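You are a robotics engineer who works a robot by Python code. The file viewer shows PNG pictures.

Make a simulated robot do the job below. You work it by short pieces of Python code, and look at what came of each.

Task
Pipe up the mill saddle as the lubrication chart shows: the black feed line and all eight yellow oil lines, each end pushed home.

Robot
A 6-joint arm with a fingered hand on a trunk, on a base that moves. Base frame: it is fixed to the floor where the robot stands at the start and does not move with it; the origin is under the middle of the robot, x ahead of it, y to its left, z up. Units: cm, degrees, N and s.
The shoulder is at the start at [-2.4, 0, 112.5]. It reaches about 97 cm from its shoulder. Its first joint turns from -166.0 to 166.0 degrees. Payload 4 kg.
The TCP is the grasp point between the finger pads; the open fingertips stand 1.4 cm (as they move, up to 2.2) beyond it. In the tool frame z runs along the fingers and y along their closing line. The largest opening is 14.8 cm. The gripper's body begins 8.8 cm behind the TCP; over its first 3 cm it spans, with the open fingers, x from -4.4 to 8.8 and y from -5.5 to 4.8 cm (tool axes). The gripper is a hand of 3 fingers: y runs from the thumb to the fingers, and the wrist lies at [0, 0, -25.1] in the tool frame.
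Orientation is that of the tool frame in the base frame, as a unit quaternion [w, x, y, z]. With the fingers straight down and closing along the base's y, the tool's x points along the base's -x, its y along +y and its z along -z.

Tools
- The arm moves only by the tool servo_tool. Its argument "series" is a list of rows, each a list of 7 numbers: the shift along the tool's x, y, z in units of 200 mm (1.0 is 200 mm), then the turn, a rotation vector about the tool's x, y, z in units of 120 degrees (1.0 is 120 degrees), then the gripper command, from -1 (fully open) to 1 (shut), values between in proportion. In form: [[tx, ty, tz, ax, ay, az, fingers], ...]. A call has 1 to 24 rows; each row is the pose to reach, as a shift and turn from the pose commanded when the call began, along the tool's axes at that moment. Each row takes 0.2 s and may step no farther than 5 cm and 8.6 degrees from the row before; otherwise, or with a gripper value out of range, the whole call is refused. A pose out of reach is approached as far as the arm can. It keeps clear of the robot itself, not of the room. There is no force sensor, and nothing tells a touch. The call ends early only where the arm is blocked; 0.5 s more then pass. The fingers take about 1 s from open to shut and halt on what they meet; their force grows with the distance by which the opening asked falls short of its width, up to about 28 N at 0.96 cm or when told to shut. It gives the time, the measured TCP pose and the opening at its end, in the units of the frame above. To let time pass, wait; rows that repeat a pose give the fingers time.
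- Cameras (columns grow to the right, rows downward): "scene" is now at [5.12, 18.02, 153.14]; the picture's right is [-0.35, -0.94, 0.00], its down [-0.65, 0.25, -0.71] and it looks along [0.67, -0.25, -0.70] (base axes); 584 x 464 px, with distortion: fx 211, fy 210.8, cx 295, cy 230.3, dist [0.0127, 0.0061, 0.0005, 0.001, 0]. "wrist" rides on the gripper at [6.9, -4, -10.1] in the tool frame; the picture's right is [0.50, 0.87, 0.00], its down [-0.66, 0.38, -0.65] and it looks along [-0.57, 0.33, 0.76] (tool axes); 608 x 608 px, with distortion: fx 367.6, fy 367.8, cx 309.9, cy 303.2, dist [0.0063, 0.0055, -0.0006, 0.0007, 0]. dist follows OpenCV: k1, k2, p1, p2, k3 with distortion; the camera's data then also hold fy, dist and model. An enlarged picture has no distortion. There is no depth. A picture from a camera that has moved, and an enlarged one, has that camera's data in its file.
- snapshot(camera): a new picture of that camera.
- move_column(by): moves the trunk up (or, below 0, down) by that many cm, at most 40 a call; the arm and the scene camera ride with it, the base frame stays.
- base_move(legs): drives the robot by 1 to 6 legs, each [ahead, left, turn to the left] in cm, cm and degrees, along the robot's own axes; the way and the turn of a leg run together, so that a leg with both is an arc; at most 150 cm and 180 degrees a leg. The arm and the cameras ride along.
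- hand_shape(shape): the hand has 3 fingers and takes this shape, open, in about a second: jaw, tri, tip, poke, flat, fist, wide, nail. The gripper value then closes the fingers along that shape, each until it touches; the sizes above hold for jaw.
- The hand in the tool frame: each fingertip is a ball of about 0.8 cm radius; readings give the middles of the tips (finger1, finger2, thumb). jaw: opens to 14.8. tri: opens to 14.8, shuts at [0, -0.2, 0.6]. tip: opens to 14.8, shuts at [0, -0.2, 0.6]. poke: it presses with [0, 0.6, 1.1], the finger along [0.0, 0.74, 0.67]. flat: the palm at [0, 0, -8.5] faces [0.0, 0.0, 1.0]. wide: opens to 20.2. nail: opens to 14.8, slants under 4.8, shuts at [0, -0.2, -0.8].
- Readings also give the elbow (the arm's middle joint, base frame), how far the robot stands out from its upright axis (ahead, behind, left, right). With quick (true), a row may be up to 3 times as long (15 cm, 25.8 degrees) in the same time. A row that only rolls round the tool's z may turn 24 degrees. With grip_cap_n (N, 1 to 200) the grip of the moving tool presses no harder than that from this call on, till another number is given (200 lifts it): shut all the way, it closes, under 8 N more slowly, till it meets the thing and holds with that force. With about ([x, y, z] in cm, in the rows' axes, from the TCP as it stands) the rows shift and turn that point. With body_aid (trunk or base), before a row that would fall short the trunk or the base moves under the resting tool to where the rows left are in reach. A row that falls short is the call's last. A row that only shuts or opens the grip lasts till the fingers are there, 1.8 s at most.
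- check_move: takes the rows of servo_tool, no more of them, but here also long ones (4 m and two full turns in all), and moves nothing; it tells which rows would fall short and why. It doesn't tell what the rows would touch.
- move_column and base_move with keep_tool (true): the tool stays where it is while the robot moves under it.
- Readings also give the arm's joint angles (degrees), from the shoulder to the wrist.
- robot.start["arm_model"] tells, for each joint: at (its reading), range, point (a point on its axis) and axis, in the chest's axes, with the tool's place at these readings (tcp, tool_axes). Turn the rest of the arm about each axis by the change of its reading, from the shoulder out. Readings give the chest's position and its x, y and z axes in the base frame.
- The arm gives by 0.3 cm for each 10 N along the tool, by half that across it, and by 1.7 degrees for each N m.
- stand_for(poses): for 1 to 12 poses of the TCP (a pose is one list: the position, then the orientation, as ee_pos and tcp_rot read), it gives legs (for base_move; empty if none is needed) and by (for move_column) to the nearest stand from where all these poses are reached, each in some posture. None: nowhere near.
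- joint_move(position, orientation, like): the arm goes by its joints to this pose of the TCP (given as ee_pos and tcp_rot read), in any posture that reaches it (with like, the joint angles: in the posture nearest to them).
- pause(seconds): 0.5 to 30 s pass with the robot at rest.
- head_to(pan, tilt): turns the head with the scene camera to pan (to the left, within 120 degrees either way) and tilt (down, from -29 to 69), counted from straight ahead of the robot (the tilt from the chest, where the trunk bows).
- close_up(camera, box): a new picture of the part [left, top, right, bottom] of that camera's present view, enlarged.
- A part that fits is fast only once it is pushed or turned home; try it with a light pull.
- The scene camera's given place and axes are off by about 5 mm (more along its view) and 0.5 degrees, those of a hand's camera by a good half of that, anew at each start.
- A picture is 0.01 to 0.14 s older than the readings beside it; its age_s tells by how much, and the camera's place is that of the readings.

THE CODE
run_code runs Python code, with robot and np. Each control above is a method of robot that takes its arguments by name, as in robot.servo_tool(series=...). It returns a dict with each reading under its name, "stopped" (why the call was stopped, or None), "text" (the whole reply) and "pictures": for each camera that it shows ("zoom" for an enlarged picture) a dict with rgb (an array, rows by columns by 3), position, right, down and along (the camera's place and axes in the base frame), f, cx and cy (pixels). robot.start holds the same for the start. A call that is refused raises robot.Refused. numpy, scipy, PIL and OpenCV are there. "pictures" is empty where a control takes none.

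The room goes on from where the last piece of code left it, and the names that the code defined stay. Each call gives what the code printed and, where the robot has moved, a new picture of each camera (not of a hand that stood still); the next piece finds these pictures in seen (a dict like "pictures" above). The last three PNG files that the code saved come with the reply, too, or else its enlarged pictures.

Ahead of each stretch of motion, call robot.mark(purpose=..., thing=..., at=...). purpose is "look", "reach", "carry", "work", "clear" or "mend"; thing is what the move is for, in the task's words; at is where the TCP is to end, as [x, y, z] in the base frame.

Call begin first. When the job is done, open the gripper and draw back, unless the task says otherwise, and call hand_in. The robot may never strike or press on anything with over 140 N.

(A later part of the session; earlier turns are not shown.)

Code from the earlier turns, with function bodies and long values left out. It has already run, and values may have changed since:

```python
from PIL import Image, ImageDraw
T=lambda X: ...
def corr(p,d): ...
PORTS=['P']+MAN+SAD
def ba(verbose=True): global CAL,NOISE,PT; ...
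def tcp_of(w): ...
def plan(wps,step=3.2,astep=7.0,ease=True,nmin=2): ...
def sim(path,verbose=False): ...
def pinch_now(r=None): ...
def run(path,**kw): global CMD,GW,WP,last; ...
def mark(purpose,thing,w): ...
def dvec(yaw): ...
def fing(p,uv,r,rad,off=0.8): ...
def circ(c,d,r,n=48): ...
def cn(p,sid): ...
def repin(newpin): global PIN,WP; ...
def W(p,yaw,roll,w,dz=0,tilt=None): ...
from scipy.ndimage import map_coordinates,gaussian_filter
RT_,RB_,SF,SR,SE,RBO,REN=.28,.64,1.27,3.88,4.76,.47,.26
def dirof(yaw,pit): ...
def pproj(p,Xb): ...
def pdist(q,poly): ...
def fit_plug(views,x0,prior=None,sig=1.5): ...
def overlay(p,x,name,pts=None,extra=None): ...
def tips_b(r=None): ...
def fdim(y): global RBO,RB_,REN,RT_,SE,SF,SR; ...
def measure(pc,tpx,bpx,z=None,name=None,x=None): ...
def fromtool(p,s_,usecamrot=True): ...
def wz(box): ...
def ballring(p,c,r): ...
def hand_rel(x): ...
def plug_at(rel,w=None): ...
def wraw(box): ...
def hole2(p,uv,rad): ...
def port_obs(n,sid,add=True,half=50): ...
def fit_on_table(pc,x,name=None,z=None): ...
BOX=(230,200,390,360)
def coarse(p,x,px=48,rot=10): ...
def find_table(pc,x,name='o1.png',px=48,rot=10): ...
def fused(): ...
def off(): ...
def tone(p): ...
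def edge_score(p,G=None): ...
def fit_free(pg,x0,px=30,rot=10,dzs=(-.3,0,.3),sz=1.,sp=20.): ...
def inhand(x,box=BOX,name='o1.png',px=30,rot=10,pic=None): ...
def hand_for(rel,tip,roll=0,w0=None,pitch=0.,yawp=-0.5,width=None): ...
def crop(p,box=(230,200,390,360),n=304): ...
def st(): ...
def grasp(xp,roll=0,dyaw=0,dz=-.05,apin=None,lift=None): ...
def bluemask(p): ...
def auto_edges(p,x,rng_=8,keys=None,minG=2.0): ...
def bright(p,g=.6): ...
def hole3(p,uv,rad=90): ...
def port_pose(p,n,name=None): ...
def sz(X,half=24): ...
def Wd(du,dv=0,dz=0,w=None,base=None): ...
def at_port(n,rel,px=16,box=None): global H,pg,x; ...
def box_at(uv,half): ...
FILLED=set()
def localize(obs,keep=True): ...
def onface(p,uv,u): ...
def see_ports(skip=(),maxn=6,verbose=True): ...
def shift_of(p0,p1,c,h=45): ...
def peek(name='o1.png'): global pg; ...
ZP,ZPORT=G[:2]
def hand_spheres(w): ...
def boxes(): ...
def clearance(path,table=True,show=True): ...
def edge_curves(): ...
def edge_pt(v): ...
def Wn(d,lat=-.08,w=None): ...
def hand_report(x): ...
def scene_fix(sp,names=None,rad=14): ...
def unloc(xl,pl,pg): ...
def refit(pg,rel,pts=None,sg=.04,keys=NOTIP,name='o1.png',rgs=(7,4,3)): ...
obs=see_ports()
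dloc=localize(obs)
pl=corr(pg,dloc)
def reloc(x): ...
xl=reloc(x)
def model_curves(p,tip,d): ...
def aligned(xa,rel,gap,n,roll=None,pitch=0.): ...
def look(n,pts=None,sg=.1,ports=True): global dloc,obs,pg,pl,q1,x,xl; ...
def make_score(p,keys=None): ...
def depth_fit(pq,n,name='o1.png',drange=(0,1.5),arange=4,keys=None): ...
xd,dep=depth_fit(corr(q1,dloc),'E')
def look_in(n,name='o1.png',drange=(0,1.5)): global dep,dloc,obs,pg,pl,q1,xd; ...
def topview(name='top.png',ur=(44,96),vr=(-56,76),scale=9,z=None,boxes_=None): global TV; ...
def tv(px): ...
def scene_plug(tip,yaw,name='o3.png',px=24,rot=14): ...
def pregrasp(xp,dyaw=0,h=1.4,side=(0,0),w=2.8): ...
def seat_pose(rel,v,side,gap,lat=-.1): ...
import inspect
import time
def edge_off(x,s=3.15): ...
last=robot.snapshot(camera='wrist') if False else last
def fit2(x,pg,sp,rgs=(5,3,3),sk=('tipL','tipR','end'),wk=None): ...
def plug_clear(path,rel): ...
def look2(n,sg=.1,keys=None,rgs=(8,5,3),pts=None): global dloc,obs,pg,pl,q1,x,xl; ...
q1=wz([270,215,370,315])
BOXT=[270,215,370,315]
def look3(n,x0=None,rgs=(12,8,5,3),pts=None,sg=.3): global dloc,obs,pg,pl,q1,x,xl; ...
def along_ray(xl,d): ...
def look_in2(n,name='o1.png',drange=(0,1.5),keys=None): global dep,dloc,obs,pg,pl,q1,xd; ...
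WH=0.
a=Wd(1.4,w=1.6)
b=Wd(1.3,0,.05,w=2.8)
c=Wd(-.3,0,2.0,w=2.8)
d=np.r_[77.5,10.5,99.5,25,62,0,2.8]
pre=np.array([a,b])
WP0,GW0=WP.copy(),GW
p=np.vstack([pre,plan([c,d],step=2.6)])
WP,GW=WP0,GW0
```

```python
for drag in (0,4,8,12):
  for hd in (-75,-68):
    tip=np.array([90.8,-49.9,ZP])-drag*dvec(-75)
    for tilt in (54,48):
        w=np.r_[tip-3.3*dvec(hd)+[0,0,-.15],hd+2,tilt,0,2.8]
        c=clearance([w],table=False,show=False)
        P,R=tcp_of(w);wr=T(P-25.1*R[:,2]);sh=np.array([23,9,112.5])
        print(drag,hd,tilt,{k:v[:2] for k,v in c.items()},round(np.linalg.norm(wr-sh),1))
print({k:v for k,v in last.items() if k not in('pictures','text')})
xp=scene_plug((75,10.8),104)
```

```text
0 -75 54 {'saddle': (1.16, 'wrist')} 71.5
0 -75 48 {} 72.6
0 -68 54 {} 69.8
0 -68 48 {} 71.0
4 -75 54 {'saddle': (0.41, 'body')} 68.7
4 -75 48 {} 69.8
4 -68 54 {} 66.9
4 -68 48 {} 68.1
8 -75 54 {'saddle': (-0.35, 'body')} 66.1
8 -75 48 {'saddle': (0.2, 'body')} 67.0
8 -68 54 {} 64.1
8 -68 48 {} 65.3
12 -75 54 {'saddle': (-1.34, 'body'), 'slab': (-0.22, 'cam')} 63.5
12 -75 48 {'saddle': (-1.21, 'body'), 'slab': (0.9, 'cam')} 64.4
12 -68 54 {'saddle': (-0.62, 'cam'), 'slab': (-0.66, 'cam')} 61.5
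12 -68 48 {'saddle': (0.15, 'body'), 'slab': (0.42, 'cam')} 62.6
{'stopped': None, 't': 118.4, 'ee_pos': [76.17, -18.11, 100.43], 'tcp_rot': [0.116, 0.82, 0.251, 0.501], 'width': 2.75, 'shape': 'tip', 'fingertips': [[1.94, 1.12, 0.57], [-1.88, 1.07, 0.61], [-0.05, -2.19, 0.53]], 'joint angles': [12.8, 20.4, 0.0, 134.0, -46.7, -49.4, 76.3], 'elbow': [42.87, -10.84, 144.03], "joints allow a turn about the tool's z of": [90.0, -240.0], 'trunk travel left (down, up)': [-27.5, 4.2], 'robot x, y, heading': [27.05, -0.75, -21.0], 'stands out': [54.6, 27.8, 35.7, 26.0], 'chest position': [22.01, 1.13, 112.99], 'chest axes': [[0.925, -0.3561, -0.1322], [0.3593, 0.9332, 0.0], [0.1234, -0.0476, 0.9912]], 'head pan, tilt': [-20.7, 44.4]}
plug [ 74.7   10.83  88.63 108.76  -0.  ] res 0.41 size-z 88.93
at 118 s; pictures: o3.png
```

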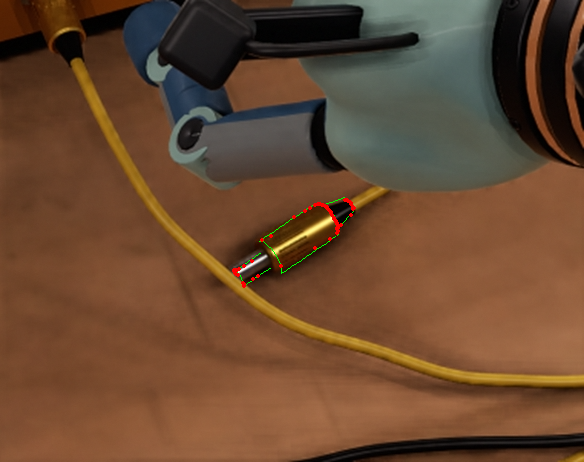

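```python
wg=pregrasp(xp,dyaw=-1,h=1.3)
m=np.r_[76.2,7.6,94.5,82,55.5,0,2.8]
p=plan([m,wg],step=3.0,astep=7.5);print(sim(p));clearance(p);clearance([np.r_[wg[:2],ZP-.15,wg[3:]]],table=False);print(p.round(1))
```

```text
{'n': 13, 'err': np.float64(0.0), 'maxstep': np.float64(12.5), 'j6': (-88, -50), 'j4': 133, 'end': array([  19.,   55.,    0.,   72., -138.,  -88.,   94.])}
clear {'manifold': (1.36, 'body', 12), 'table': (0.93, 'f2', 12)}
clear {'manifold': (1.31, 'body', 0)}
[[ 77.4  10.3  99.4  27.4  61.6   0.    2.8]
 [ 77.3   9.7  99.2  33.9  60.7   0.    2.8]
 [ 77.1   9.2  98.7  41.1  59.7   0.    2.8]
 [ 76.9   8.7  98.2  48.3  58.8   0.    2.8]
 [ 76.7   8.3  97.5  55.5  58.    0.    2.8]
 [ 76.6   8.   96.7  62.8  57.2   0.    2.8]
 [ 76.4   7.8  95.9  70.   56.5   0.    2.8]
 [ 76.3   7.6  95.1  77.2  55.9   0.    2.8]
 [ 76.2   7.6  94.2  84.5  55.3   0.    2.8]
 [ 76.    7.6  93.   91.7  54.8   0.    2.8]
 [ 75.9   7.6  91.7  99.   54.4   0.    2.8]
 [ 75.8   7.7  90.4 105.5  54.1   0.    2.8]
 [ 75.8   7.7  89.9 107.8  54.    0.    2.8]]
at 118 s; pictures: none, as the robot has not moved
```

```python
mark('reach','yellow oil line 4-G, left end',wg);run(p);time.sleep(.3)
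xs=xp.copy();xp=find_table(wz(BOX),xp);print((xp-xs).round(2));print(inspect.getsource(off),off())
```

```text
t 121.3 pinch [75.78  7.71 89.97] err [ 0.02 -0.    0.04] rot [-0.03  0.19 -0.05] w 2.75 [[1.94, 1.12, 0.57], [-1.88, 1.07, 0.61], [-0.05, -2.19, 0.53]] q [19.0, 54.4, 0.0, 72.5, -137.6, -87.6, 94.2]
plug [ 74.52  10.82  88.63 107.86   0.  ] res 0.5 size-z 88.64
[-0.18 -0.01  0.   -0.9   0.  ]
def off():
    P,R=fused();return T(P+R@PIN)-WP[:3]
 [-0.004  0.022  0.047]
at 121 s; pictures: scene, wrist, o1.png
```

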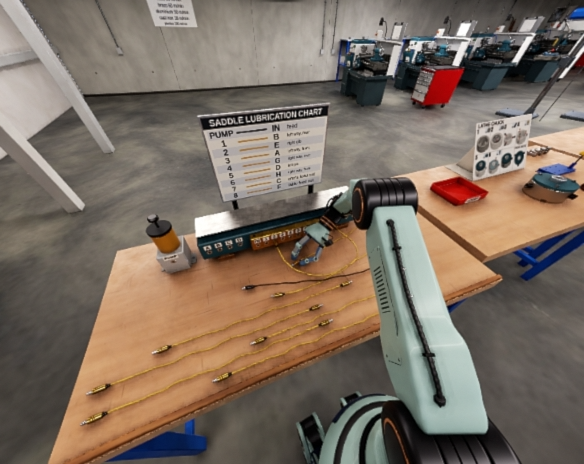

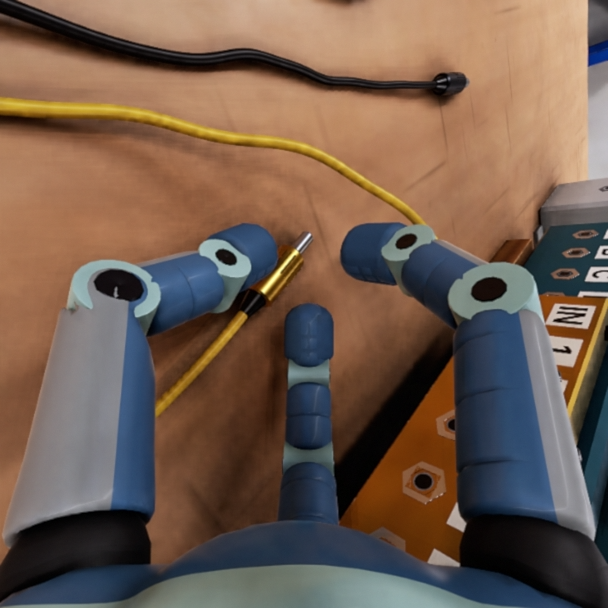

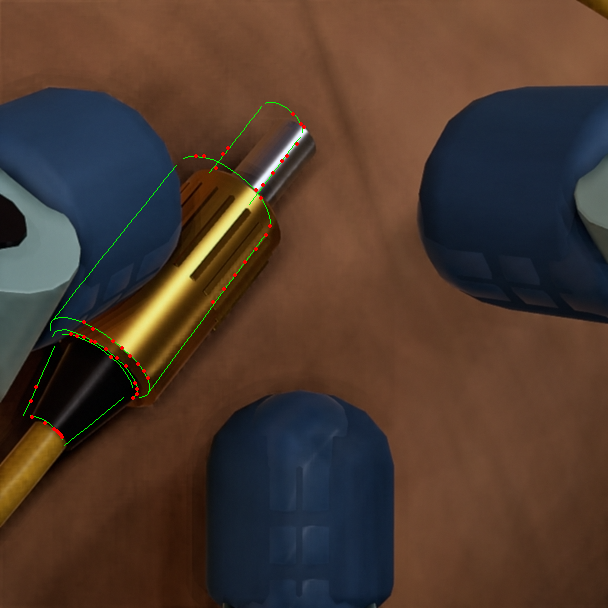

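```python
def region_score(p,black=False):
    rgb=gaussian_filter(np.asarray(p['rgb']).astype(float),(1,1,0));V=rgb.max(2);mn=rgb.min(2);S=(V-mn)/(V+8);blue=bluemask(p).astype(float);H_,W_=V.shape
    yel=np.clip(((rgb[...,1]-rgb[...,2])/(V+8)-.3)/.15,0,1)*np.clip((V-30)/20,0,1)
    dark=np.clip((.3-S)/.12,0,1)*np.where(V<60,1,.4)*(1-blue)
    es=make_score(p)
    def at(img,X):
        uv=pproj(p,X);return map_coordinates(img,[np.clip(uv[:,1],0,H_-1),np.clip(uv[:,0],0,W_-1)],order=1)
    o=T(p['position']);an=np.radians(np.array([-65,-35,0,35,65]))
    def sc(x):
        d=dirof(x[3],x[4]);w=o-x[:3];a=w-(w@d)*d;a/=np.linalg.norm(a);b=np.cross(d,a)
        def rings(ss,rr): return np.vstack([x[:3]-s*d+r*(np.cos(an)[:,None]*a+np.sin(an)[:,None]*b) for s,r in zip(ss,rr)])
        s=es(x)
        if not black:
            bs=np.array([3.98,4.25,4.5,4.68]);s+=.35*at(dark,rings(bs,np.interp(bs,[SR,SE],[RBO,.26]))).mean()+.25*at(yel,rings([4.9,5.1],[.19,.19])).mean()+.1*at(yel,rings([3.8],[.6])).mean()
        return s
    return sc
def search(p,x0,dof='table',rng=.45,ang=6,prior=None,black=False,n=260,name='o1.png',seed=0):
    sc=region_score(p,black);x0=np.array(x0,float);c0=x0[:3]-3.6*dirof(*x0[3:]);rs=np.random.RandomState(seed)
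    if dof=='table':
        def X(y): return np.r_[c0+[y[0],y[1],0]+3.6*dirof(x0[3]+y[2],0),x0[3]+y[2],0]
        s_=np.array([rng,rng,ang])
    else:
        def X(y): return np.r_[c0+y[:3]+3.6*dirof(x0[3]+y[3],x0[4]+y[4]),x0[3]+y[3],x0[4]+y[4]]
        s_=np.array([rng,rng,rng,ang,ang])
    f=lambda y:sc(X(y))-.01*((y/s_)**2).sum()
    Y=np.vstack([np.zeros(len(s_)),rs.uniform(-1,1,(n,len(s_)))*s_]);F=np.array([f(y) for y in Y])
    for it,k in enumerate((.35,.22,.14,.09,.06,.04)):
        top=Y[np.argsort(-F)[:10 if it<3 else 5]];Y2=top[rs.randint(len(top),size=n//3)]+rs.normal(size=(n//3,len(s_)))*s_*k*.7
        Y=np.vstack([Y,Y2]);F=np.r_[F,[f(y) for y in Y2]]
    x=X(Y[np.argmax(F)]);c1=x[:3]-3.6*dirof(*x[3:]);x1=x.copy()
    pr=(lambda y:[(y[2]-x0[2])/.002,y[4]/.02]) if dof=='table' else (lambda y:np.r_[(y[:3]-3.6*dirof(*y[3:])-c1)/.15,(y[3:]-x1[3:])/5])
    for rg in(4,3):
        e=auto_edges(p,x,rg);x,sd,res=fit_plug([(p,e)],x,pr,sig=1.)
    print('plug',x.round(2),'score',round(F.max(),2),round(sc(x),2),'res',np.abs(res).mean().round(2))
    if name: overlay(bright(p),x,name,e)
    return x
t0=time.time();pg=wz(BOX);xp=search(pg,xs);print(time.time()-t0,(xp-xs).round(2))
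```

```text
plug [ 74.75  10.9   88.63 105.64   0.  ] score 0.97 0.95 res 0.79
4.649133205413818 [ 0.06  0.07  0.   -3.11  0.01]
at 121 s; pictures: o1.png
```

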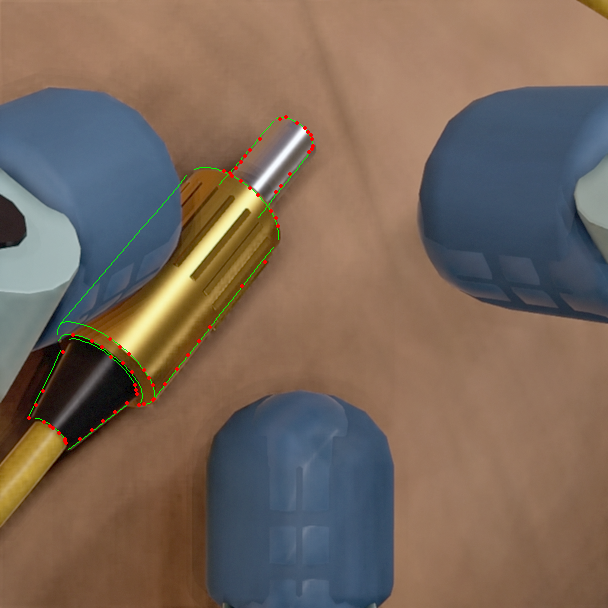

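```python
rel_nom=(np.array([1.129,0.487,3.248]),np.array([0.527,0.256,0.811]))
WH=1.0
F0=set(FILLED);FILLED=set(PORTS)
for side in (1,-1):
    for v in (8,9.6):
        w=seat_pose(rel_nom,v,side,-.65);print(side,v,w.round(1));clearance([w])
        P,R=tcp_of(w);nm,S=hand_spheres(1.8);X=T(P+S[:,:3]@R.T)
    for n_,X_,s_ in zip(nm,X,S):
        if X_[2]-s_[3]<95.5: print('   ',n_,X_.round(1),s_[3])
FILLED=F0
```

```text
1 8 [ 84.6   7.7  97.4  86.3  56.3 -41.    1. ]
clear {'manifold': (-0.09, 'f2', 0), 'saddle': (0.17, 'f2', 0), 'plug4': (0.89, 'th', 0), 'plug5': (0.63, 'th', 0)}
1 9.6 [ 84.6   9.3  97.4  86.3  56.3 -41.    1. ]
clear {'manifold': (-0.09, 'f2', 0), 'saddle': (0.17, 'f2', 0), 'plug4': (0.57, 'th', 0), 'plug5': (0.77, 'th', 0)}
    th [82.9  8.7 96.2] 0.95
    th [82.3  7.9 95.8] 0.95
    th [82.3  7.9 95.8] 0.95
    th [81.7  7.  95.7] 0.95
    th [81.   6.  95.6] 0.95
    th [80.4  5.  95.5] 0.95
    th [80.4  5.  95.5] 0.95
    th [79.9  3.9 96.4] 0.95
-1 8 [ 84.6   8.3  97.4 -93.7  52.1  41.    1. ]
clear {'manifold': (-0.09, 'th', 0), 'saddle': (0.1, 'th', 0), 'plug3': (0.61, 'f2', 0), 'plug4': (1.43, 'f2', 0), 'plug2': (1.08, 'f2', 0)}
-1 9.6 [ 84.6   9.9  97.4 -93.7  52.1  41.    1. ]
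clear {'manifold': (-0.09, 'th', 0), 'saddle': (0.1, 'th', 0), 'plug3': (0.78, 'f2', 0), 'plug2': (0.8, 'f2', 0)}
    f2 [83.  10.7 96.2] 0.95
    f2 [82.5 11.5 95.9] 0.95
    f2 [82.5 11.5 95.9] 0.95
    f2 [81.9 12.6 95.8] 0.95
    f2 [81.3 13.6 95.8] 0.95
    f2 [80.7 14.6 95.7] 0.95
    f2 [80.7 14.6 95.7] 0.95
at 121 s; pictures: none, as the robot has not moved
```

```python
APIN=3.25;WH=1.0;CAP=5;TILT=54.
def radii(): return np.round([np.hypot(t[0],t[1]) for t in last['fingertips']],2)
def to_seat(v,side,rel,gap=.5,lat=-.12,mids=None,back=1.0):
    ws=seat_pose(rel,v,side,gap,lat);a=np.r_[WP,WH];dy=((ws[3]-a[3]+180)%360)-180;ws[3]=a[3]+dy
    m1=a.copy();m1[:3]+=[0,0,2.6];m1[:3]-=back*dvec(a[3]);m1[5]=-side*3;m1[3]+=dy*.15
    m3=ws.copy();m3[:3]+=[-2.2,0,1.2];m3[5]*=.9;m3[3]-=dy*.05
    if mids is None:
        m2=(m1+m3)/2;m2[2]=max(m2[2]+1.5,96);m2[0]=min(m2[0],78.5);mids=[m2]
    p=plan([m1,*mids,m3,ws],step=2.4,astep=6.5);p[:,6]=WH
    return ws,p
mark('reach','yellow oil line 4-G, left end',W(xp[:3]-APIN*dvec(xp[3]),xp[3],0,WH))
grasp(xp,dz=-.15,dyaw=-1);print(radii())
ws,p=to_seat(7.,1,rel_nom);print(sim(p));c=clearance(p[2:]);plug_clear(p,rel_nom)
if min(radii()[1:])>1.25 and all(v[0]>.3 for v in c.values()):
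    mark('carry','yellow oil line 4-G, left end',ws);run(p);time.sleep(.5)
    pg=wz(BOX);x=search(pg,plug_at(rel_nom),'free',rng=.25,ang=5);hand_report(x);print(edge_off(x))
    sp=scene_fix(sz(x[:3]-1.5*dvec(x[3]),14));overlay(bright(sp,.8),x,'o2.png',extra=edge_curves())
```

```text
t 122.9 pinch [75.62  7.67 88.57] err [-0.01 -0.07  0.14] rot [-0.16 -0.06 -0.03] w 1.91 [[0.99, 0.55, 0.33], [-1.15, 0.79, 0.49], [-0.01, -1.37, 0.33]] q [19.6, 54.5, 0.0, 75.2, -135.8, -84.4, 93.4]
[1.13 1.4  1.37]
{'n': 10, 'err': np.float64(0.0), 'maxstep': np.float64(6.5), 'j6': (-84, -71), 'j4': 97, 'end': array([  24.,   41.,    0.,   95., -101.,  -71.,   54.])}
clear {'manifold': (0.76, 'f2', 7), 'saddle': (1.2, 'f2', 7)}
plug clear (np.float64(0.51), 'manifold', 9)
t 125.4 pinch [84.    6.61 98.16] err [ 0.19 -0.12 -0.1 ] rot [ 0.2  -0.04 -0.17] w 1.68 [[1.11, 0.64, 0.49], [-1.18, 0.73, 0.5], [-0.02, -1.4, 0.53]] q [24.3, 41.4, 0.0, 94.4, -101.0, -71.3, 53.7]
plug [84.07  9.96 98.28 86.26  1.9 ] score 0.93 0.92 res 0.75
f1 [ 2.16 -0.09  1.71] | f2 [ 3.25 -1.33  0.12] | th [3.3  1.1  0.05] rel tilt 54.9 rel yaw -1.0
(np.float64(0.26), np.float64(-0.14))
scene fix [[1.2, 0.4], [1.1, 0.1]]
at 125 s; pictures: scene, wrist, o1.png, o2.png
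```

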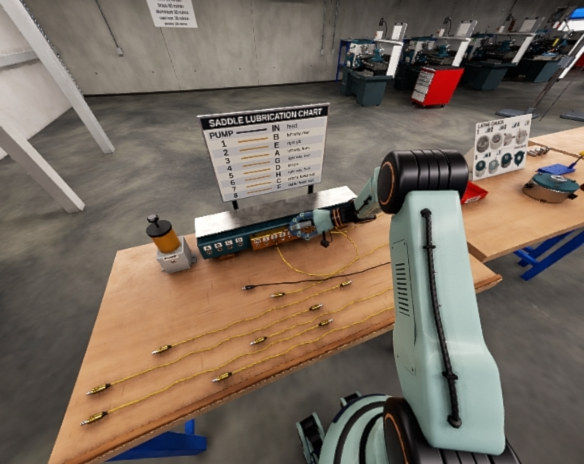

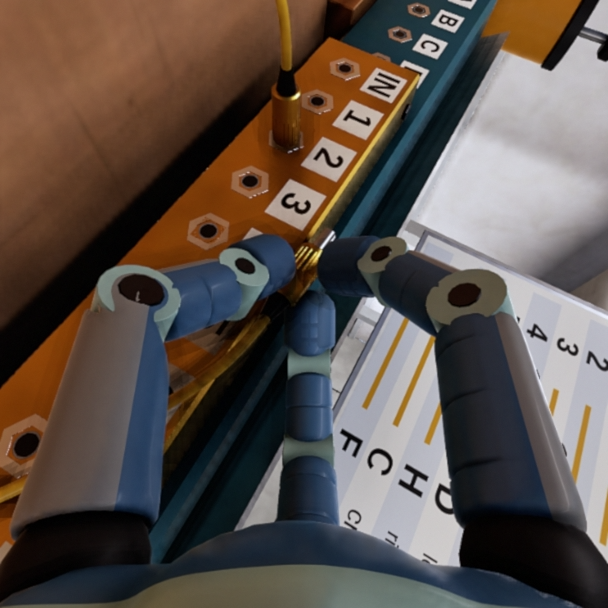

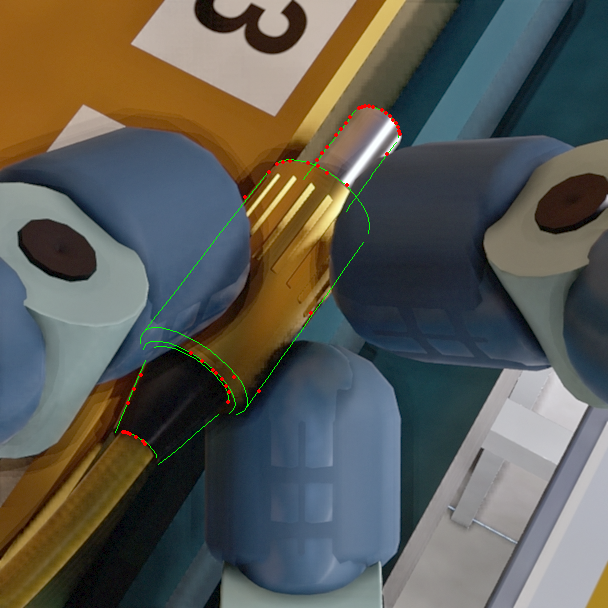

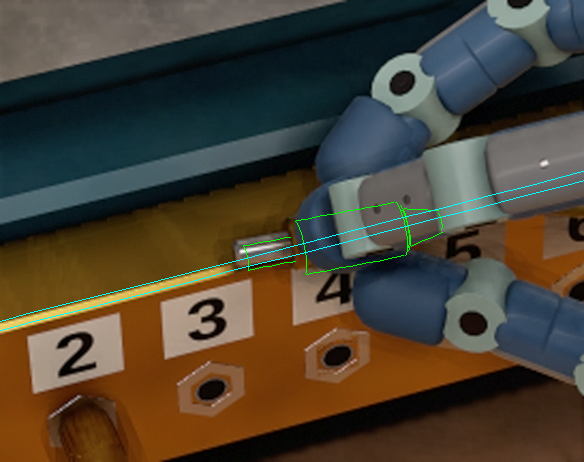

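```python
def two_view(x,sk=('tipL','tipR','end'),centre=None,names=('o1.png','o2.png')):
    """x: fit in the wrist picture pg (read pose). returns localized two-view fit"""
    global obs,dloc,pl,sp,xl
    obs=see_ports(verbose=False);dloc=localize(obs,False) if obs else np.zeros(6);pl=corr(pg,dloc);xl=reloc(x)
    sp=scene_fix(sz(xl[:3]-1.5*dvec(xl[3]),14));sc=make_score(sp,sk)
    ds=np.arange(-.5,.51,.025);F=[sc(along_ray(xl,d))-.15*d*d for d in ds];d=ds[np.argmax(F)];y=along_ray(xl,d)
    for rg in(4,3):
        ew=auto_edges(pl,y,rg+1);es=auto_edges(sp,y,rg,keys=sk);y,sd,res=fit_plug([(pl,ew),(sp,es),(sp,es)],y)
    print('ray shift',round(d,2),'plug',y.round(2),'res',np.abs(res).mean().round(2))
    overlay(bright(pl),y,names[0],ew);overlay(bright(sp,.8),y,names[1],es,extra=edge_curves())
    xl=y;xr=unloc(y,pl,pg);hand_report(xr);return xr
x=two_view(x);print(edge_off(xl),edge_off(xl,1.4),hand_rel(x))
```

```text
loc [-0.004  0.005  0.116  0.04   0.047  0.018] sd [0.018 0.017 0.012] chi [ 0.1 -0.4 -0.3  0.1 -0.1  0.6  0.2  0.3  0.1 -0.2  0.  -0.3]
scene fix [[1.2, 0.4], [1.1, 0.1]]
ray shift 0.25 plug [84.38 10.18 98.21 87.93  2.54] res 0.47
f1 [2.28 0.06 1.95] | f2 [ 3.43 -1.17  0.39] | th [3.45 1.25 0.32] rel tilt 53.4 rel yaw -0.2
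(np.float64(-0.08), np.float64(0.09)) (np.float64(-0.05), np.float64(0.18)) (array([0.856, 0.595, 3.521]), array([0.514, 0.301, 0.803]))
at 125 s; pictures: o1.png, o2.png
```

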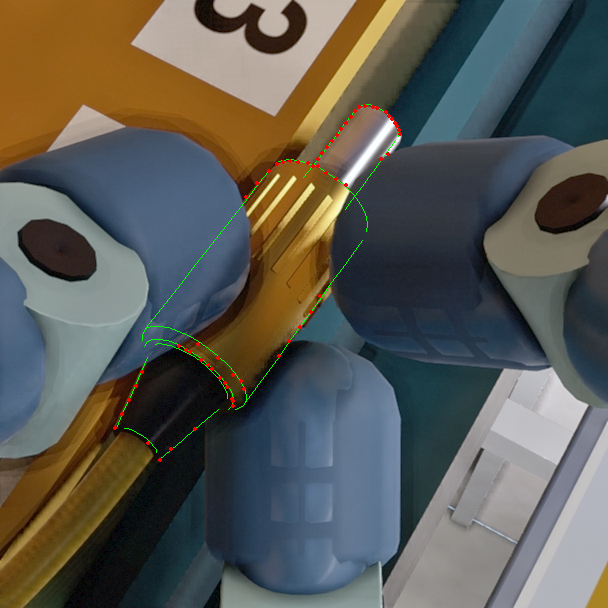

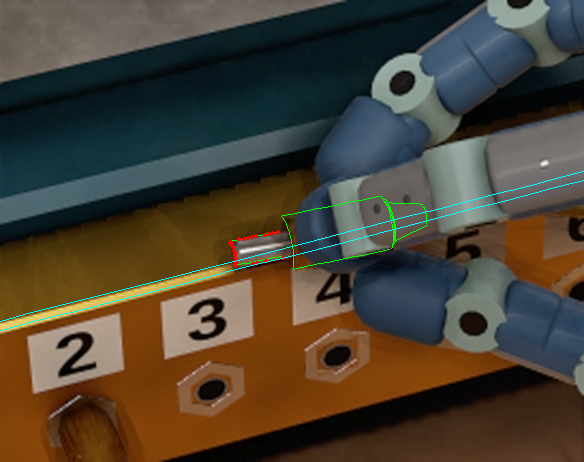

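```python
rel=hand_rel(x);w0=np.r_[WP,WH]
mark('work','yellow oil line 4-G, left end: settle plug in the grip',Wn(.9,-.12))
run([Wn(.15,-.12),Wn(.3,-.12)],grip_cap_n=5)
run([Wn(.55,-.12),Wn(.8,-.12),Wn(.9,-.12)],grip_cap_n=1);print(radii())
time.sleep(.6)
rel_seat=(np.array([1.373,1.2,3.329]),np.array([0.419,0.328,0.847]))
pg=wz(BOX);x=search(pg,plug_at(rel_seat),'free',rng=.35,ang=7,name=None);x=two_view(x);print(edge_off(xl),edge_off(xl,1.4),hand_rel(x))
```

```text
t 126.1 pinch [83.92  6.71 98.15] err [ 0.   -0.02  0.19] rot [ 0.47  0.03 -0.12] w 1.69 [[1.11, 0.64, 0.49], [-1.07, 0.8, 0.41], [-0.02, -1.4, 0.53]] q [24.2, 41.7, 0.0, 94.3, -100.9, -71.2, 53.6]
t 127.2 pinch [84.39  6.61 97.52] err [ 0.08 -0.11  0.01] rot [ 0.47  0.03 -0.12] w 1.66 [[1.26, 0.83, 0.54], [-1.31, 0.82, 0.54], [-0.02, -1.4, 0.53]] q [24.1, 42.6, 0.0, 93.5, -100.7, -71.1, 53.6]
[1.51 1.55 1.4 ]
plug [84.16 10.14 98.24 84.95  3.11] score 0.93 0.95 res 0.6
loc [ 0.034 -0.03   0.094 -0.003  0.026  0.016] sd [0.021 0.017 0.032] chi [ 0.3 -0.8 -0.   0.3 -0.2  0.4 -0.3  0.2  0.3 -0.2]
scene fix [[1.3, 0.2], [1.3, -0.2]]
ray shift 0.2 plug [84.33 10.29 98.23 85.52  3.29] res 0.49
f1 [ 2.23 -0.02  1.31] | f2 [ 3.47 -1.35 -0.51] | th [ 3.58  1.21 -0.5 ] rel tilt 54.6 rel yaw -2.3
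(np.float64(0.03), np.float64(-0.06)) (np.float64(0.03), np.float64(0.1)) (array([1.381, 1.049, 3.131]), array([0.481, 0.324, 0.815]))
at 127 s; pictures: scene, wrist, o1.png, o2.png
```

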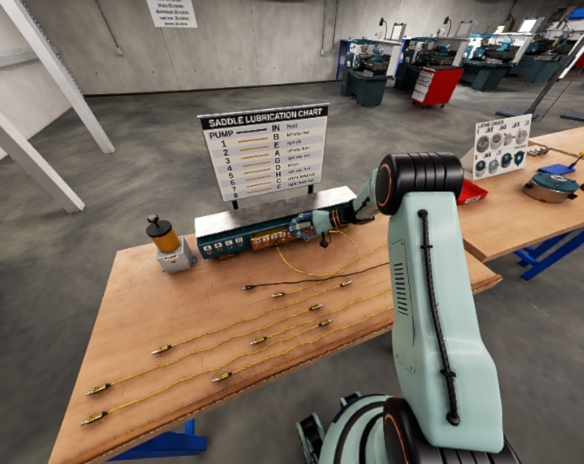

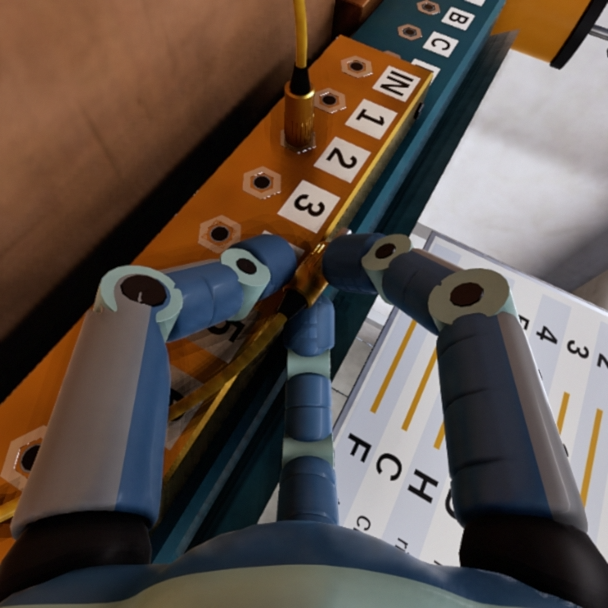

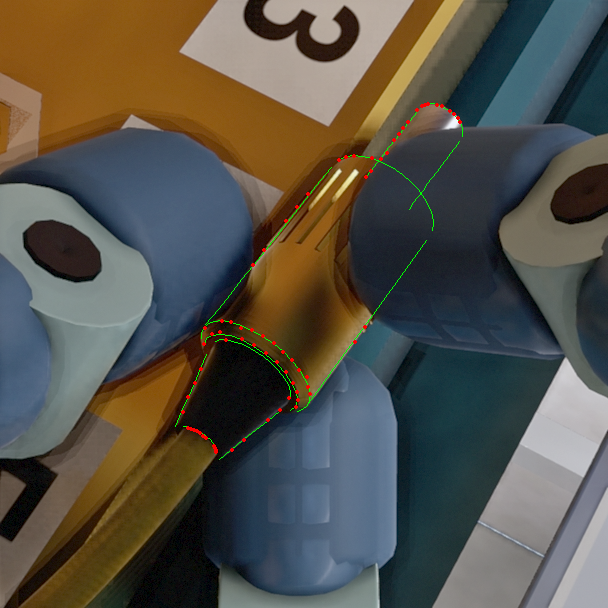

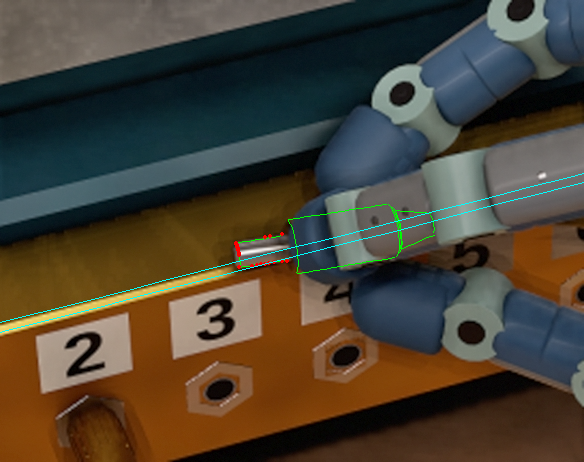

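```python
rel82=(np.array([0.42,0.30,3.72]),np.array([0.081,0.125,0.989]));rel73=(np.array([0.63,0.677,3.729]),np.array([0.208,0.22,0.953]))
F0=set(FILLED)
for nb in (('2','4'),('2',),('4',)):
  FILLED=set(nb)
  for nm_,r_ in(('82',rel82),('73',rel73)):
    out=[]
    for roll in (-60,-45,-30,-15,0,15,30,45,60):
        w=hand_for(r_,PT['3']+[1.3,0,0],roll,width=1.2);c=clearance([w],show=False);w2=w.copy();w2[6]=2.0;c2=clearance([w2],show=False)
        f=lambda c:min([v[0] for k,v in c.items() if k.startswith('plug')]+[9])
        out.append((roll,f(c),f(c2),c.get('table',(9,))[0]))
    print(nb,nm_,out)
FILLED=F0
```

```text
('2', '4') 82 [(-60, 0.24, 0.21, 0.72), (-45, -0.33, -0.47, 0.91), (-30, -1.03, -0.99, 1.37), (-15, -0.7, -0.7, 9), (0, -0.01, -0.06, 9), (15, -0.24, -0.32, 9), (30, -0.65, -0.89, 0.88), (45, -0.31, -0.39, 0.22), (60, -0.09, -0.12, -0.12)]
('2', '4') 73 [(-60, 0.07, 0.01, 1.15), (-45, 0.1, -0.05, 9), (-30, -0.49, -0.61, 9), (-15, -0.75, -0.93, 9), (0, -0.14, -0.13, 9), (15, -0.37, -0.45, 9), (30, -0.32, -0.41, 9), (45, 0.19, 0.07, 0.92), (60, 0.03, 0.01, 0.39)]
('2',) 82 [(-60, 0.3, 0.22, 0.72), (-45, 0.86, 0.87, 0.91), (-30, 1.39, 1.38, 1.37), (-15, 0.9, 0.91, 9), (0, 0.4, 0.32, 9), (15, -0.24, -0.32, 9), (30, -0.65, -0.89, 0.88), (45, -0.31, -0.39, 0.22), (60, 0.23, 0.14, -0.12)]
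('2',) 73 [(-60, 0.07, 0.01, 1.15), (-45, 0.68, 0.71, 9), (-30, 1.15, 1.13, 9), (-15, 0.69, 0.69, 9), (0, 0.09, 0.1, 9), (15, -0.37, -0.45, 9), (30, -0.32, -0.41, 9), (45, 0.19, 0.07, 0.92), (60, 0.67, 0.52, 0.39)]
('4',) 82 [(-60, 0.24, 0.21, 0.72), (-45, -0.33, -0.47, 0.91), (-30, -1.03, -0.99, 1.37), (-15, -0.7, -0.7, 9), (0, -0.01, -0.06, 9), (15, 0.59, 0.63, 9), (30, 1.08, 1.11, 0.88), (45, 0.51, 0.51, 0.22), (60, -0.09, -0.12, -0.12)]
('4',) 73 [(-60, 0.61, 0.57, 1.15), (-45, 0.1, -0.05, 9), (-30, -0.49, -0.61, 9), (-15, -0.75, -0.93, 9), (0, -0.14, -0.13, 9), (15, 0.48, 0.48, 9), (30, 1.02, 1.1, 9), (45, 0.68, 0.71, 0.92), (60, 0.03, 0.01, 0.39)]
at 127 s; pictures: none, as the robot has not moved
```

```python
rel78=(np.array([0.55,0.48,3.7]),np.array([0.14,0.17,0.975]))
def port_path(n,roll,rel,gap=.9,mids=None,lat=-.12,d0=.9):
    """from the settled pose on the edge to the front of port n"""
    global WP,GW
    wt=hand_for(rel,PT[n]-[gap,0,0],roll,width=.6)
    pre=np.array([Wn(d0,lat,.6),Wn(d0-.08,lat,.6),Wn(d0-.55,lat,.6)]);a=pre[-1]
    f=lambda s:a+(wt-a)*s
    m1=f(.2);m1[0]=min(a[0],wt[0]+3.6)-2.8;m1[2]=a[2]+1.0
    if mids is None:
        m2=f(.75);m2[0]=wt[0]-1.5;m2[2]=wt[2]+2.8;m2[1]=f(.88)[1];mids=[m2]
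    m3=wt.copy();m3[0]-=.8;m3[2]+=.1;m3[3]+=np.sign(a[3])*2
    S=WP.copy(),GW;WP=a[:6].copy();GW=.6
    try: p=plan([m1,*mids,m3,wt],step=2.6,astep=7)
    finally: WP,GW=S
    p[:,6]=.6;return wt,np.vstack([pre,p])
wt,p=port_path('4',-15,rel78);print(wt.round(1),sim(p));c=clearance(p[3:]);plug_clear(p[4:],rel78)
def look4(n,x0=None,rng=.35,ang=9,black=False):
    global q1,x,pg,pl,dloc,xl,obs
    q1=pg=wz(BOXT);x=search(pg,plug_at(rel) if x0 is None else x0,'free',rng=rng,ang=ang,name=None,black=black,n=400);hand_report(x)
    obs=see_ports(verbose=False);dloc=localize(obs);pl=corr(pg,dloc);xl=reloc(x);print([o[0] for o in obs],'tip to hole',(PT[n]-xl[:3]).round(2),'yaw,pitch',xl[3:].round(1),'rel',hand_rel(x)[0].round(2))
    overlay(bright(pl),xl,'o1.png',auto_edges(pg,x,3),extra=[circ(PT[n],np.array([1.,0,0]),.345)]);scene_check(xl,n)
def scene_check(xl,n):
    global sp
    sp=scene_fix(sz(PT[n]-[2,0,0],14));im=bright(sp,.8);overlay(im,xl,'o2.png');uv=pproj(sp,xl[:3]-2.6*dirof(*xl[3:]))[0];bx=(uv[0]-70,uv[1]-95,uv[0]+70,uv[1]+85)
    c=Image.new('RGB',(840,540));c.paste(Image.open('o2.png').crop(bx).resize((420,540),Image.BICUBIC),(0,0));c.paste(Image.fromarray(im['rgb']).crop(bx).resize((420,540),Image.BICUBIC),(420,0));c.save('o2.png')
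if all(v[0]>.2 for v in c.values()):
    WH=.6;rel=rel78;mark('carry','yellow oil line 4-G, left end, to port 4',wt);run(p,grip_cap_n=9);time.sleep(.5);look4('4')
```

```text
[ 80.1   7.2  92.9   4.1  76.9 -15.    0.6] {'n': 16, 'err': np.float64(0.0), 'maxstep': np.float64(10.0), 'j6': (-82, -63), 'j4': 136, 'end': array([  3.,  42.,   0., 135.,  -3., -81.,  45.])}
clear {'manifold': (0.68, 'f2', 0)}
plug clear (np.float64(0.66), 'manifold', 11)
t 130.9 pinch [80.14  7.27 93.  ] err [-0.    0.03  0.06] rot [0.26 0.11 0.03] w 1.39 [[0.98, 0.49, 0.48], [-1.14, 0.66, 0.48], [0.01, -1.33, 0.52]] q [2.9, 41.5, 0.0, 134.8, -3.6, -81.1, 44.9]
plug [83.36  7.81 94.19  3.81  6.8 ] score 1.06 1.03 res 0.76
f1 [ 2.76 -0.03  1.02] | f2 [ 3.31 -1.25 -0.63] | th [ 3.35  1.04 -0.64] rel tilt 70.3 rel yaw -2.0
loc [-0.112 -0.096 -0.003  0.057 -0.028 -0.036] sd [0.023 0.027 0.026] chi [-0.4 -0.1 -0.1  0.3  0.1 -0.   0.1 -0.4]
['3', '6', '7', '8'] tip to hole [ 1.06 -0.36 -0.3 ] yaw,pitch [3.9 6.8] rel [0.96 0.53 3.38]
scene fix [[1.0, 0.6], [0.9, 0.4], [0.9, 0.4], [1.0, 0.4]]
at 131 s; pictures: scene, wrist, o1.png, o2.png
```

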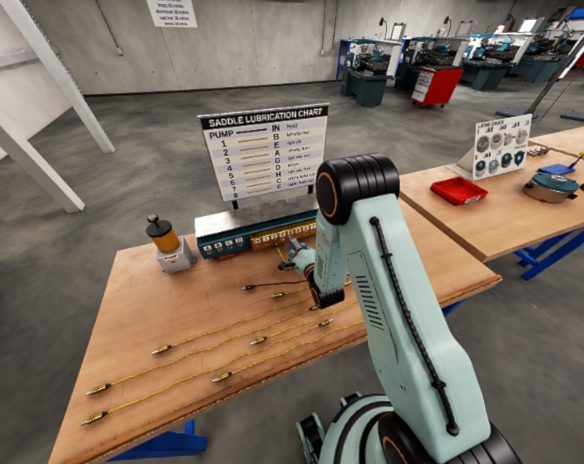

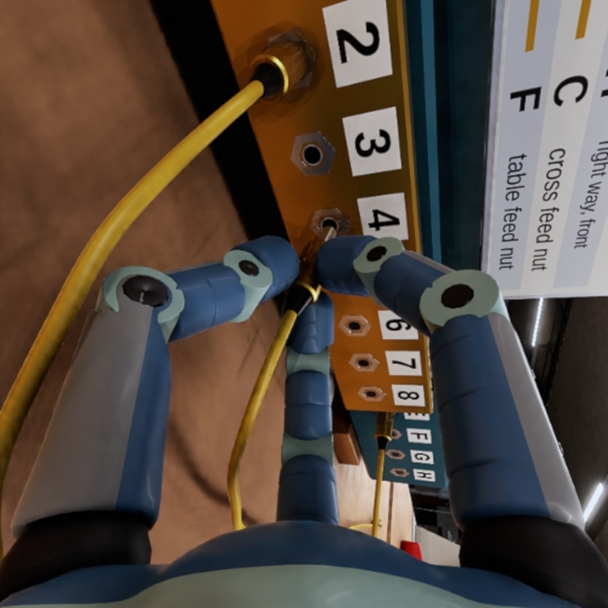

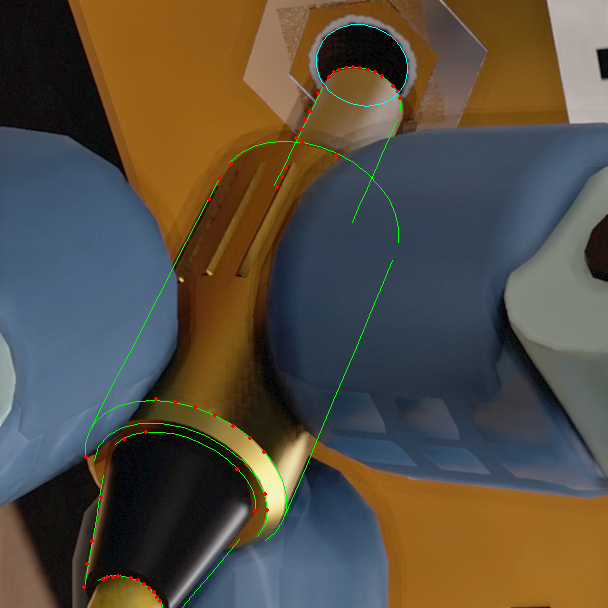

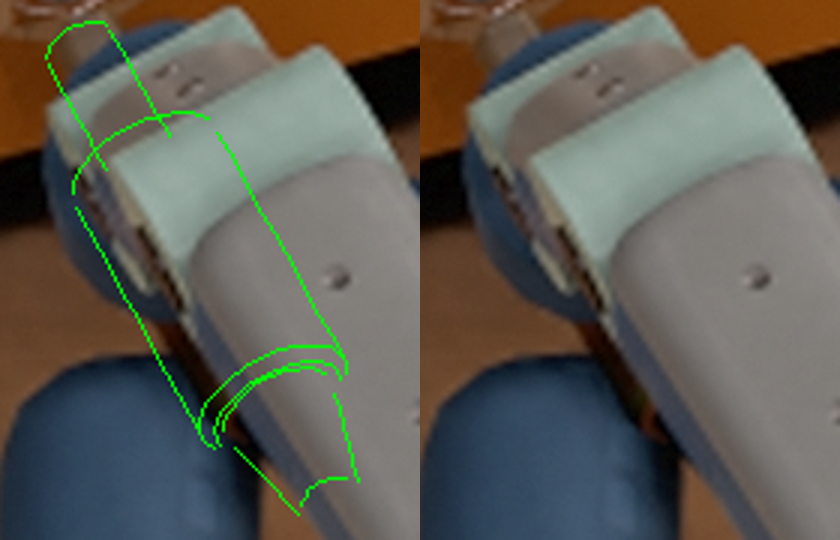

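```python
RS=.14
def align(n,gap=.3,rs=None,roll=None):
    global rel,x,xl
    xl=along_ray(xl,RS if rs is None else rs);x=unloc(xl,pl,pg);rel=hand_rel(x)
    wa=aligned(x,rel,gap,n,roll=roll);p=plan([wa],step=1.,astep=4);p[:,6]=WH;print(wa.round(2));clearance(p);run(p);time.sleep(.4)
align('4');look4('4',along_ray(plug_at(rel),0),rng=.2,ang=4)
```

```text
[ 80.66   7.21  93.08   1.48  69.85 -15.     0.6 ]
clear {}
t 132.0 pinch [80.65  7.17 92.98] err [-0.01 -0.03 -0.09] rot [ 0.14  0.02 -0.  ] w 1.39 [[1.11, 0.52, 0.5], [-1.14, 0.66, 0.48], [0.01, -1.33, 0.52]] q [-0.4, 36.4, 0.0, 134.2, 4.4, -68.7, 44.1]
plug [84.15  7.43 93.76 -0.25  0.14] score 1.05 1.05 res 0.65
f1 [2.84 0.05 1.19] | f2 [ 3.46 -1.21 -0.57] | th [ 3.49  1.09 -0.59] rel tilt 70.1 rel yaw -1.7
loc [ 0.044 -0.078 -0.029  0.038  0.002  0.014] sd [0.022 0.026 0.026] chi [ 0.1 -0.3  0.1  0.3 -0.   0.1 -0.1 -0.3]
['3', '6', '7', '8'] tip to hole [ 0.26  0.06 -0.02] yaw,pitch [-0.2  0.2] rel [0.9  0.55 3.57]
scene fix [[1.0, 0.4], [-1.9, -13.0], [0.7, 0.2], [0.8, 0.2]]
at 132 s; pictures: scene, wrist, o1.png, o2.png
```

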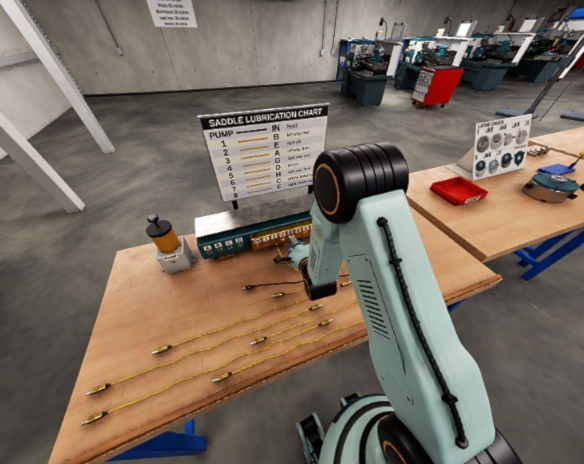

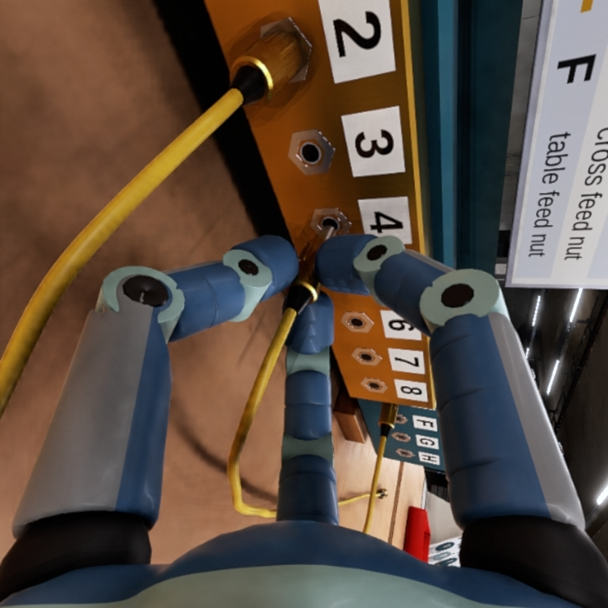

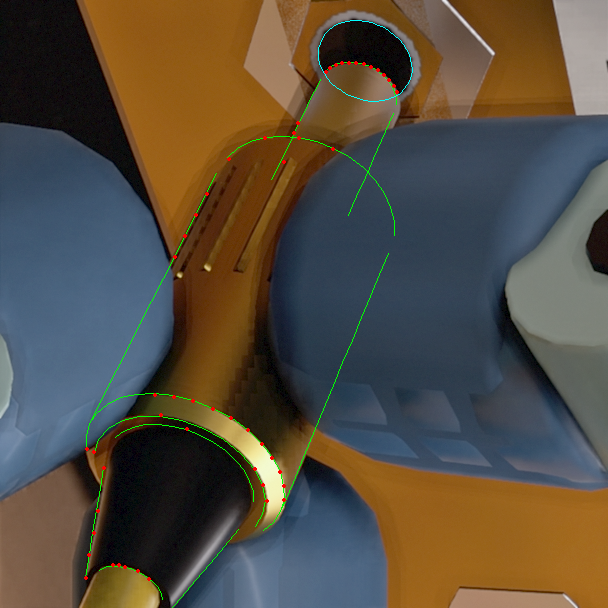

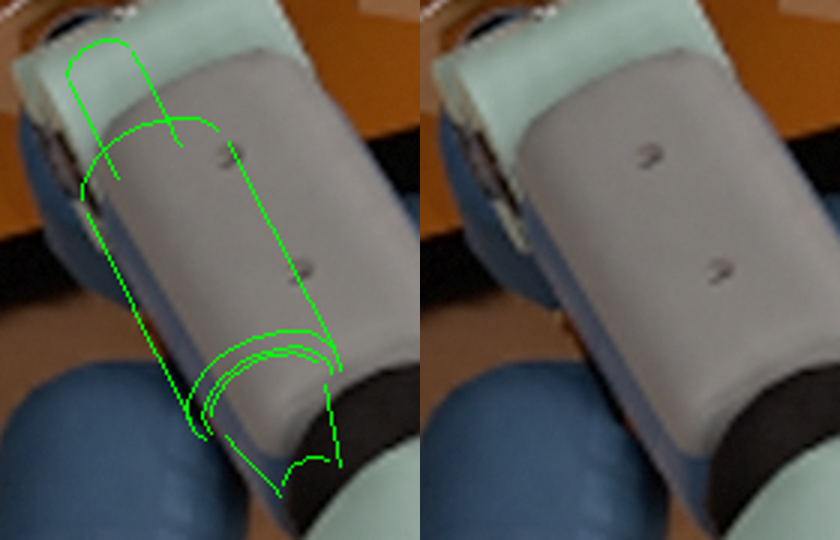

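```python
def insert(n,what,rs=0.,push=2.15,keys=None):
    global w0,WH
    e=PT[n]-along_ray(xl,rs)[:3];w0=np.r_[WP,WH];gap=e[0];cam0=T(pl['position'])[0]
    mark('work',what+': push home',Wd(gap+1.3,e[1],e[2]))
    run([Wd(min(.05,gap/2),e[1],e[2]),Wd(gap,e[1],e[2]),Wd(gap+.3,e[1],e[2]),Wd(gap+.6,e[1],e[2])],grip_cap_n=9)
    w0=Wd(gap,e[1],e[2]);time.sleep(.2);look_in2(n,'o1.png',(-.1,.9),keys)
    if dep<.27: print('NOT IN');return False
    WH=0.;run([Wd(s,w=WH) for s in(.75,1.1,1.5,1.85,push)],grip_cap_n=20);time.sleep(.2);look_in2(n,'o2.png',(.6,1.5),keys)
    if dep<1.25: print('NOT HOME');return False
    return pull(n,what,keys)
def pull(n,what,keys=None):
    global NEUT
    NEUT=pinch_now()[0]-w0[0]-.1
    mark('work',what+': light pull',Wd(NEUT-.3))
    run([Wd(NEUT,w=WH),Wd(NEUT-.3,w=WH)],grip_cap_n=12);time.sleep(.2);look_in2(n,'o3.png',(.6,1.5),keys)
    return dep>1.2
ok=insert('4','yellow oil line 4-G, left end');print(ok,NEUT)
```

```text
t 133.3 pinch [81.35  7.35 93.12] err [-0.17  0.08  0.07] rot [ 0.2   0.01 -0.09] w 1.4 [[1.0, 0.54, 0.43], [-1.14, 0.66, 0.48], [0.01, -1.33, 0.52]] q [-0.6, 36.7, 0.0, 132.8, 4.6, -67.6, 44.0]
loc [-0.084 -0.035  0.029  0.031 -0.071  0.028] sd [0.021 0.025 0.027] chi [ 0.2 -0.1 -0.1  0.3 -0.   0.2 -0.3 -0.5]
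4 depth 0.41 yaw,pitch [0.1 1.7] off [0.   0.01] score 0.51
f1 [2.9  0.03 1.21] | f2 [ 3.47 -1.17 -0.48] | th [ 3.52  1.13 -0.49] rel tilt 68.6 rel yaw -2.2
cam [72.73 16.41 99.5 ]
t 134.8 pinch [82.45  7.19 93.12] err [-0.62 -0.08  0.07] rot [ 0.2   0.01 -0.09] w 1.55 [[0.89, 0.54, 0.24], [-1.05, 0.53, 0.38], [0.08, -1.2, 0.37]] q [-0.5, 37.0, 0.0, 130.7, 4.5, -65.8, 43.8]
loc [-0.062 -0.122  0.059  0.084 -0.039 -0.003] sd [0.02  0.024 0.028] chi [ 0.  -0.   0.1  0.3 -0.1 -0.1 -0.1 -0.5]
4 depth 1.45 yaw,pitch [2.8 0.9] off [-0.02  0.01] score 0.41
f1 [ 2.96 -0.03  1.14] | f2 [ 3.44 -0.99 -0.48] | th [ 3.39  1.07 -0.37] rel tilt 68.8 rel yaw 0.5
cam [73.84 16.37 99.59]
t 135.7 pinch [82.24  7.34 93.08] err [0.18 0.07 0.03] rot [ 0.17 -0.12  0.05] w 1.43 [[1.07, 0.54, 0.3], [-1.01, 0.56, 0.47], [0.06, -1.28, 0.53]] q [-0.4, 36.9, 0.0, 131.4, 4.4, -66.7, 43.9]
loc [-0.019 -0.028  0.044  0.035 -0.01  -0.01 ] sd [0.02  0.024 0.027] chi [-0.   0.1  0.   0.2  0.  -0.1 -0.  -0.3]
4 depth 1.31 yaw,pitch [ 0.8 -0.7] off [-0.01 -0.  ] score 0.49
f1 [3.04 0.08 1.26] | f2 [ 3.45 -0.99 -0.49] | th [ 3.43  1.14 -0.5 ] rel tilt 70.9 rel yaw -1.0
cam [73.62 16.31 99.56]
True 1.4332399885470664
at 136 s; pictures: scene, wrist, o1.png, o2.png, o3.png
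```

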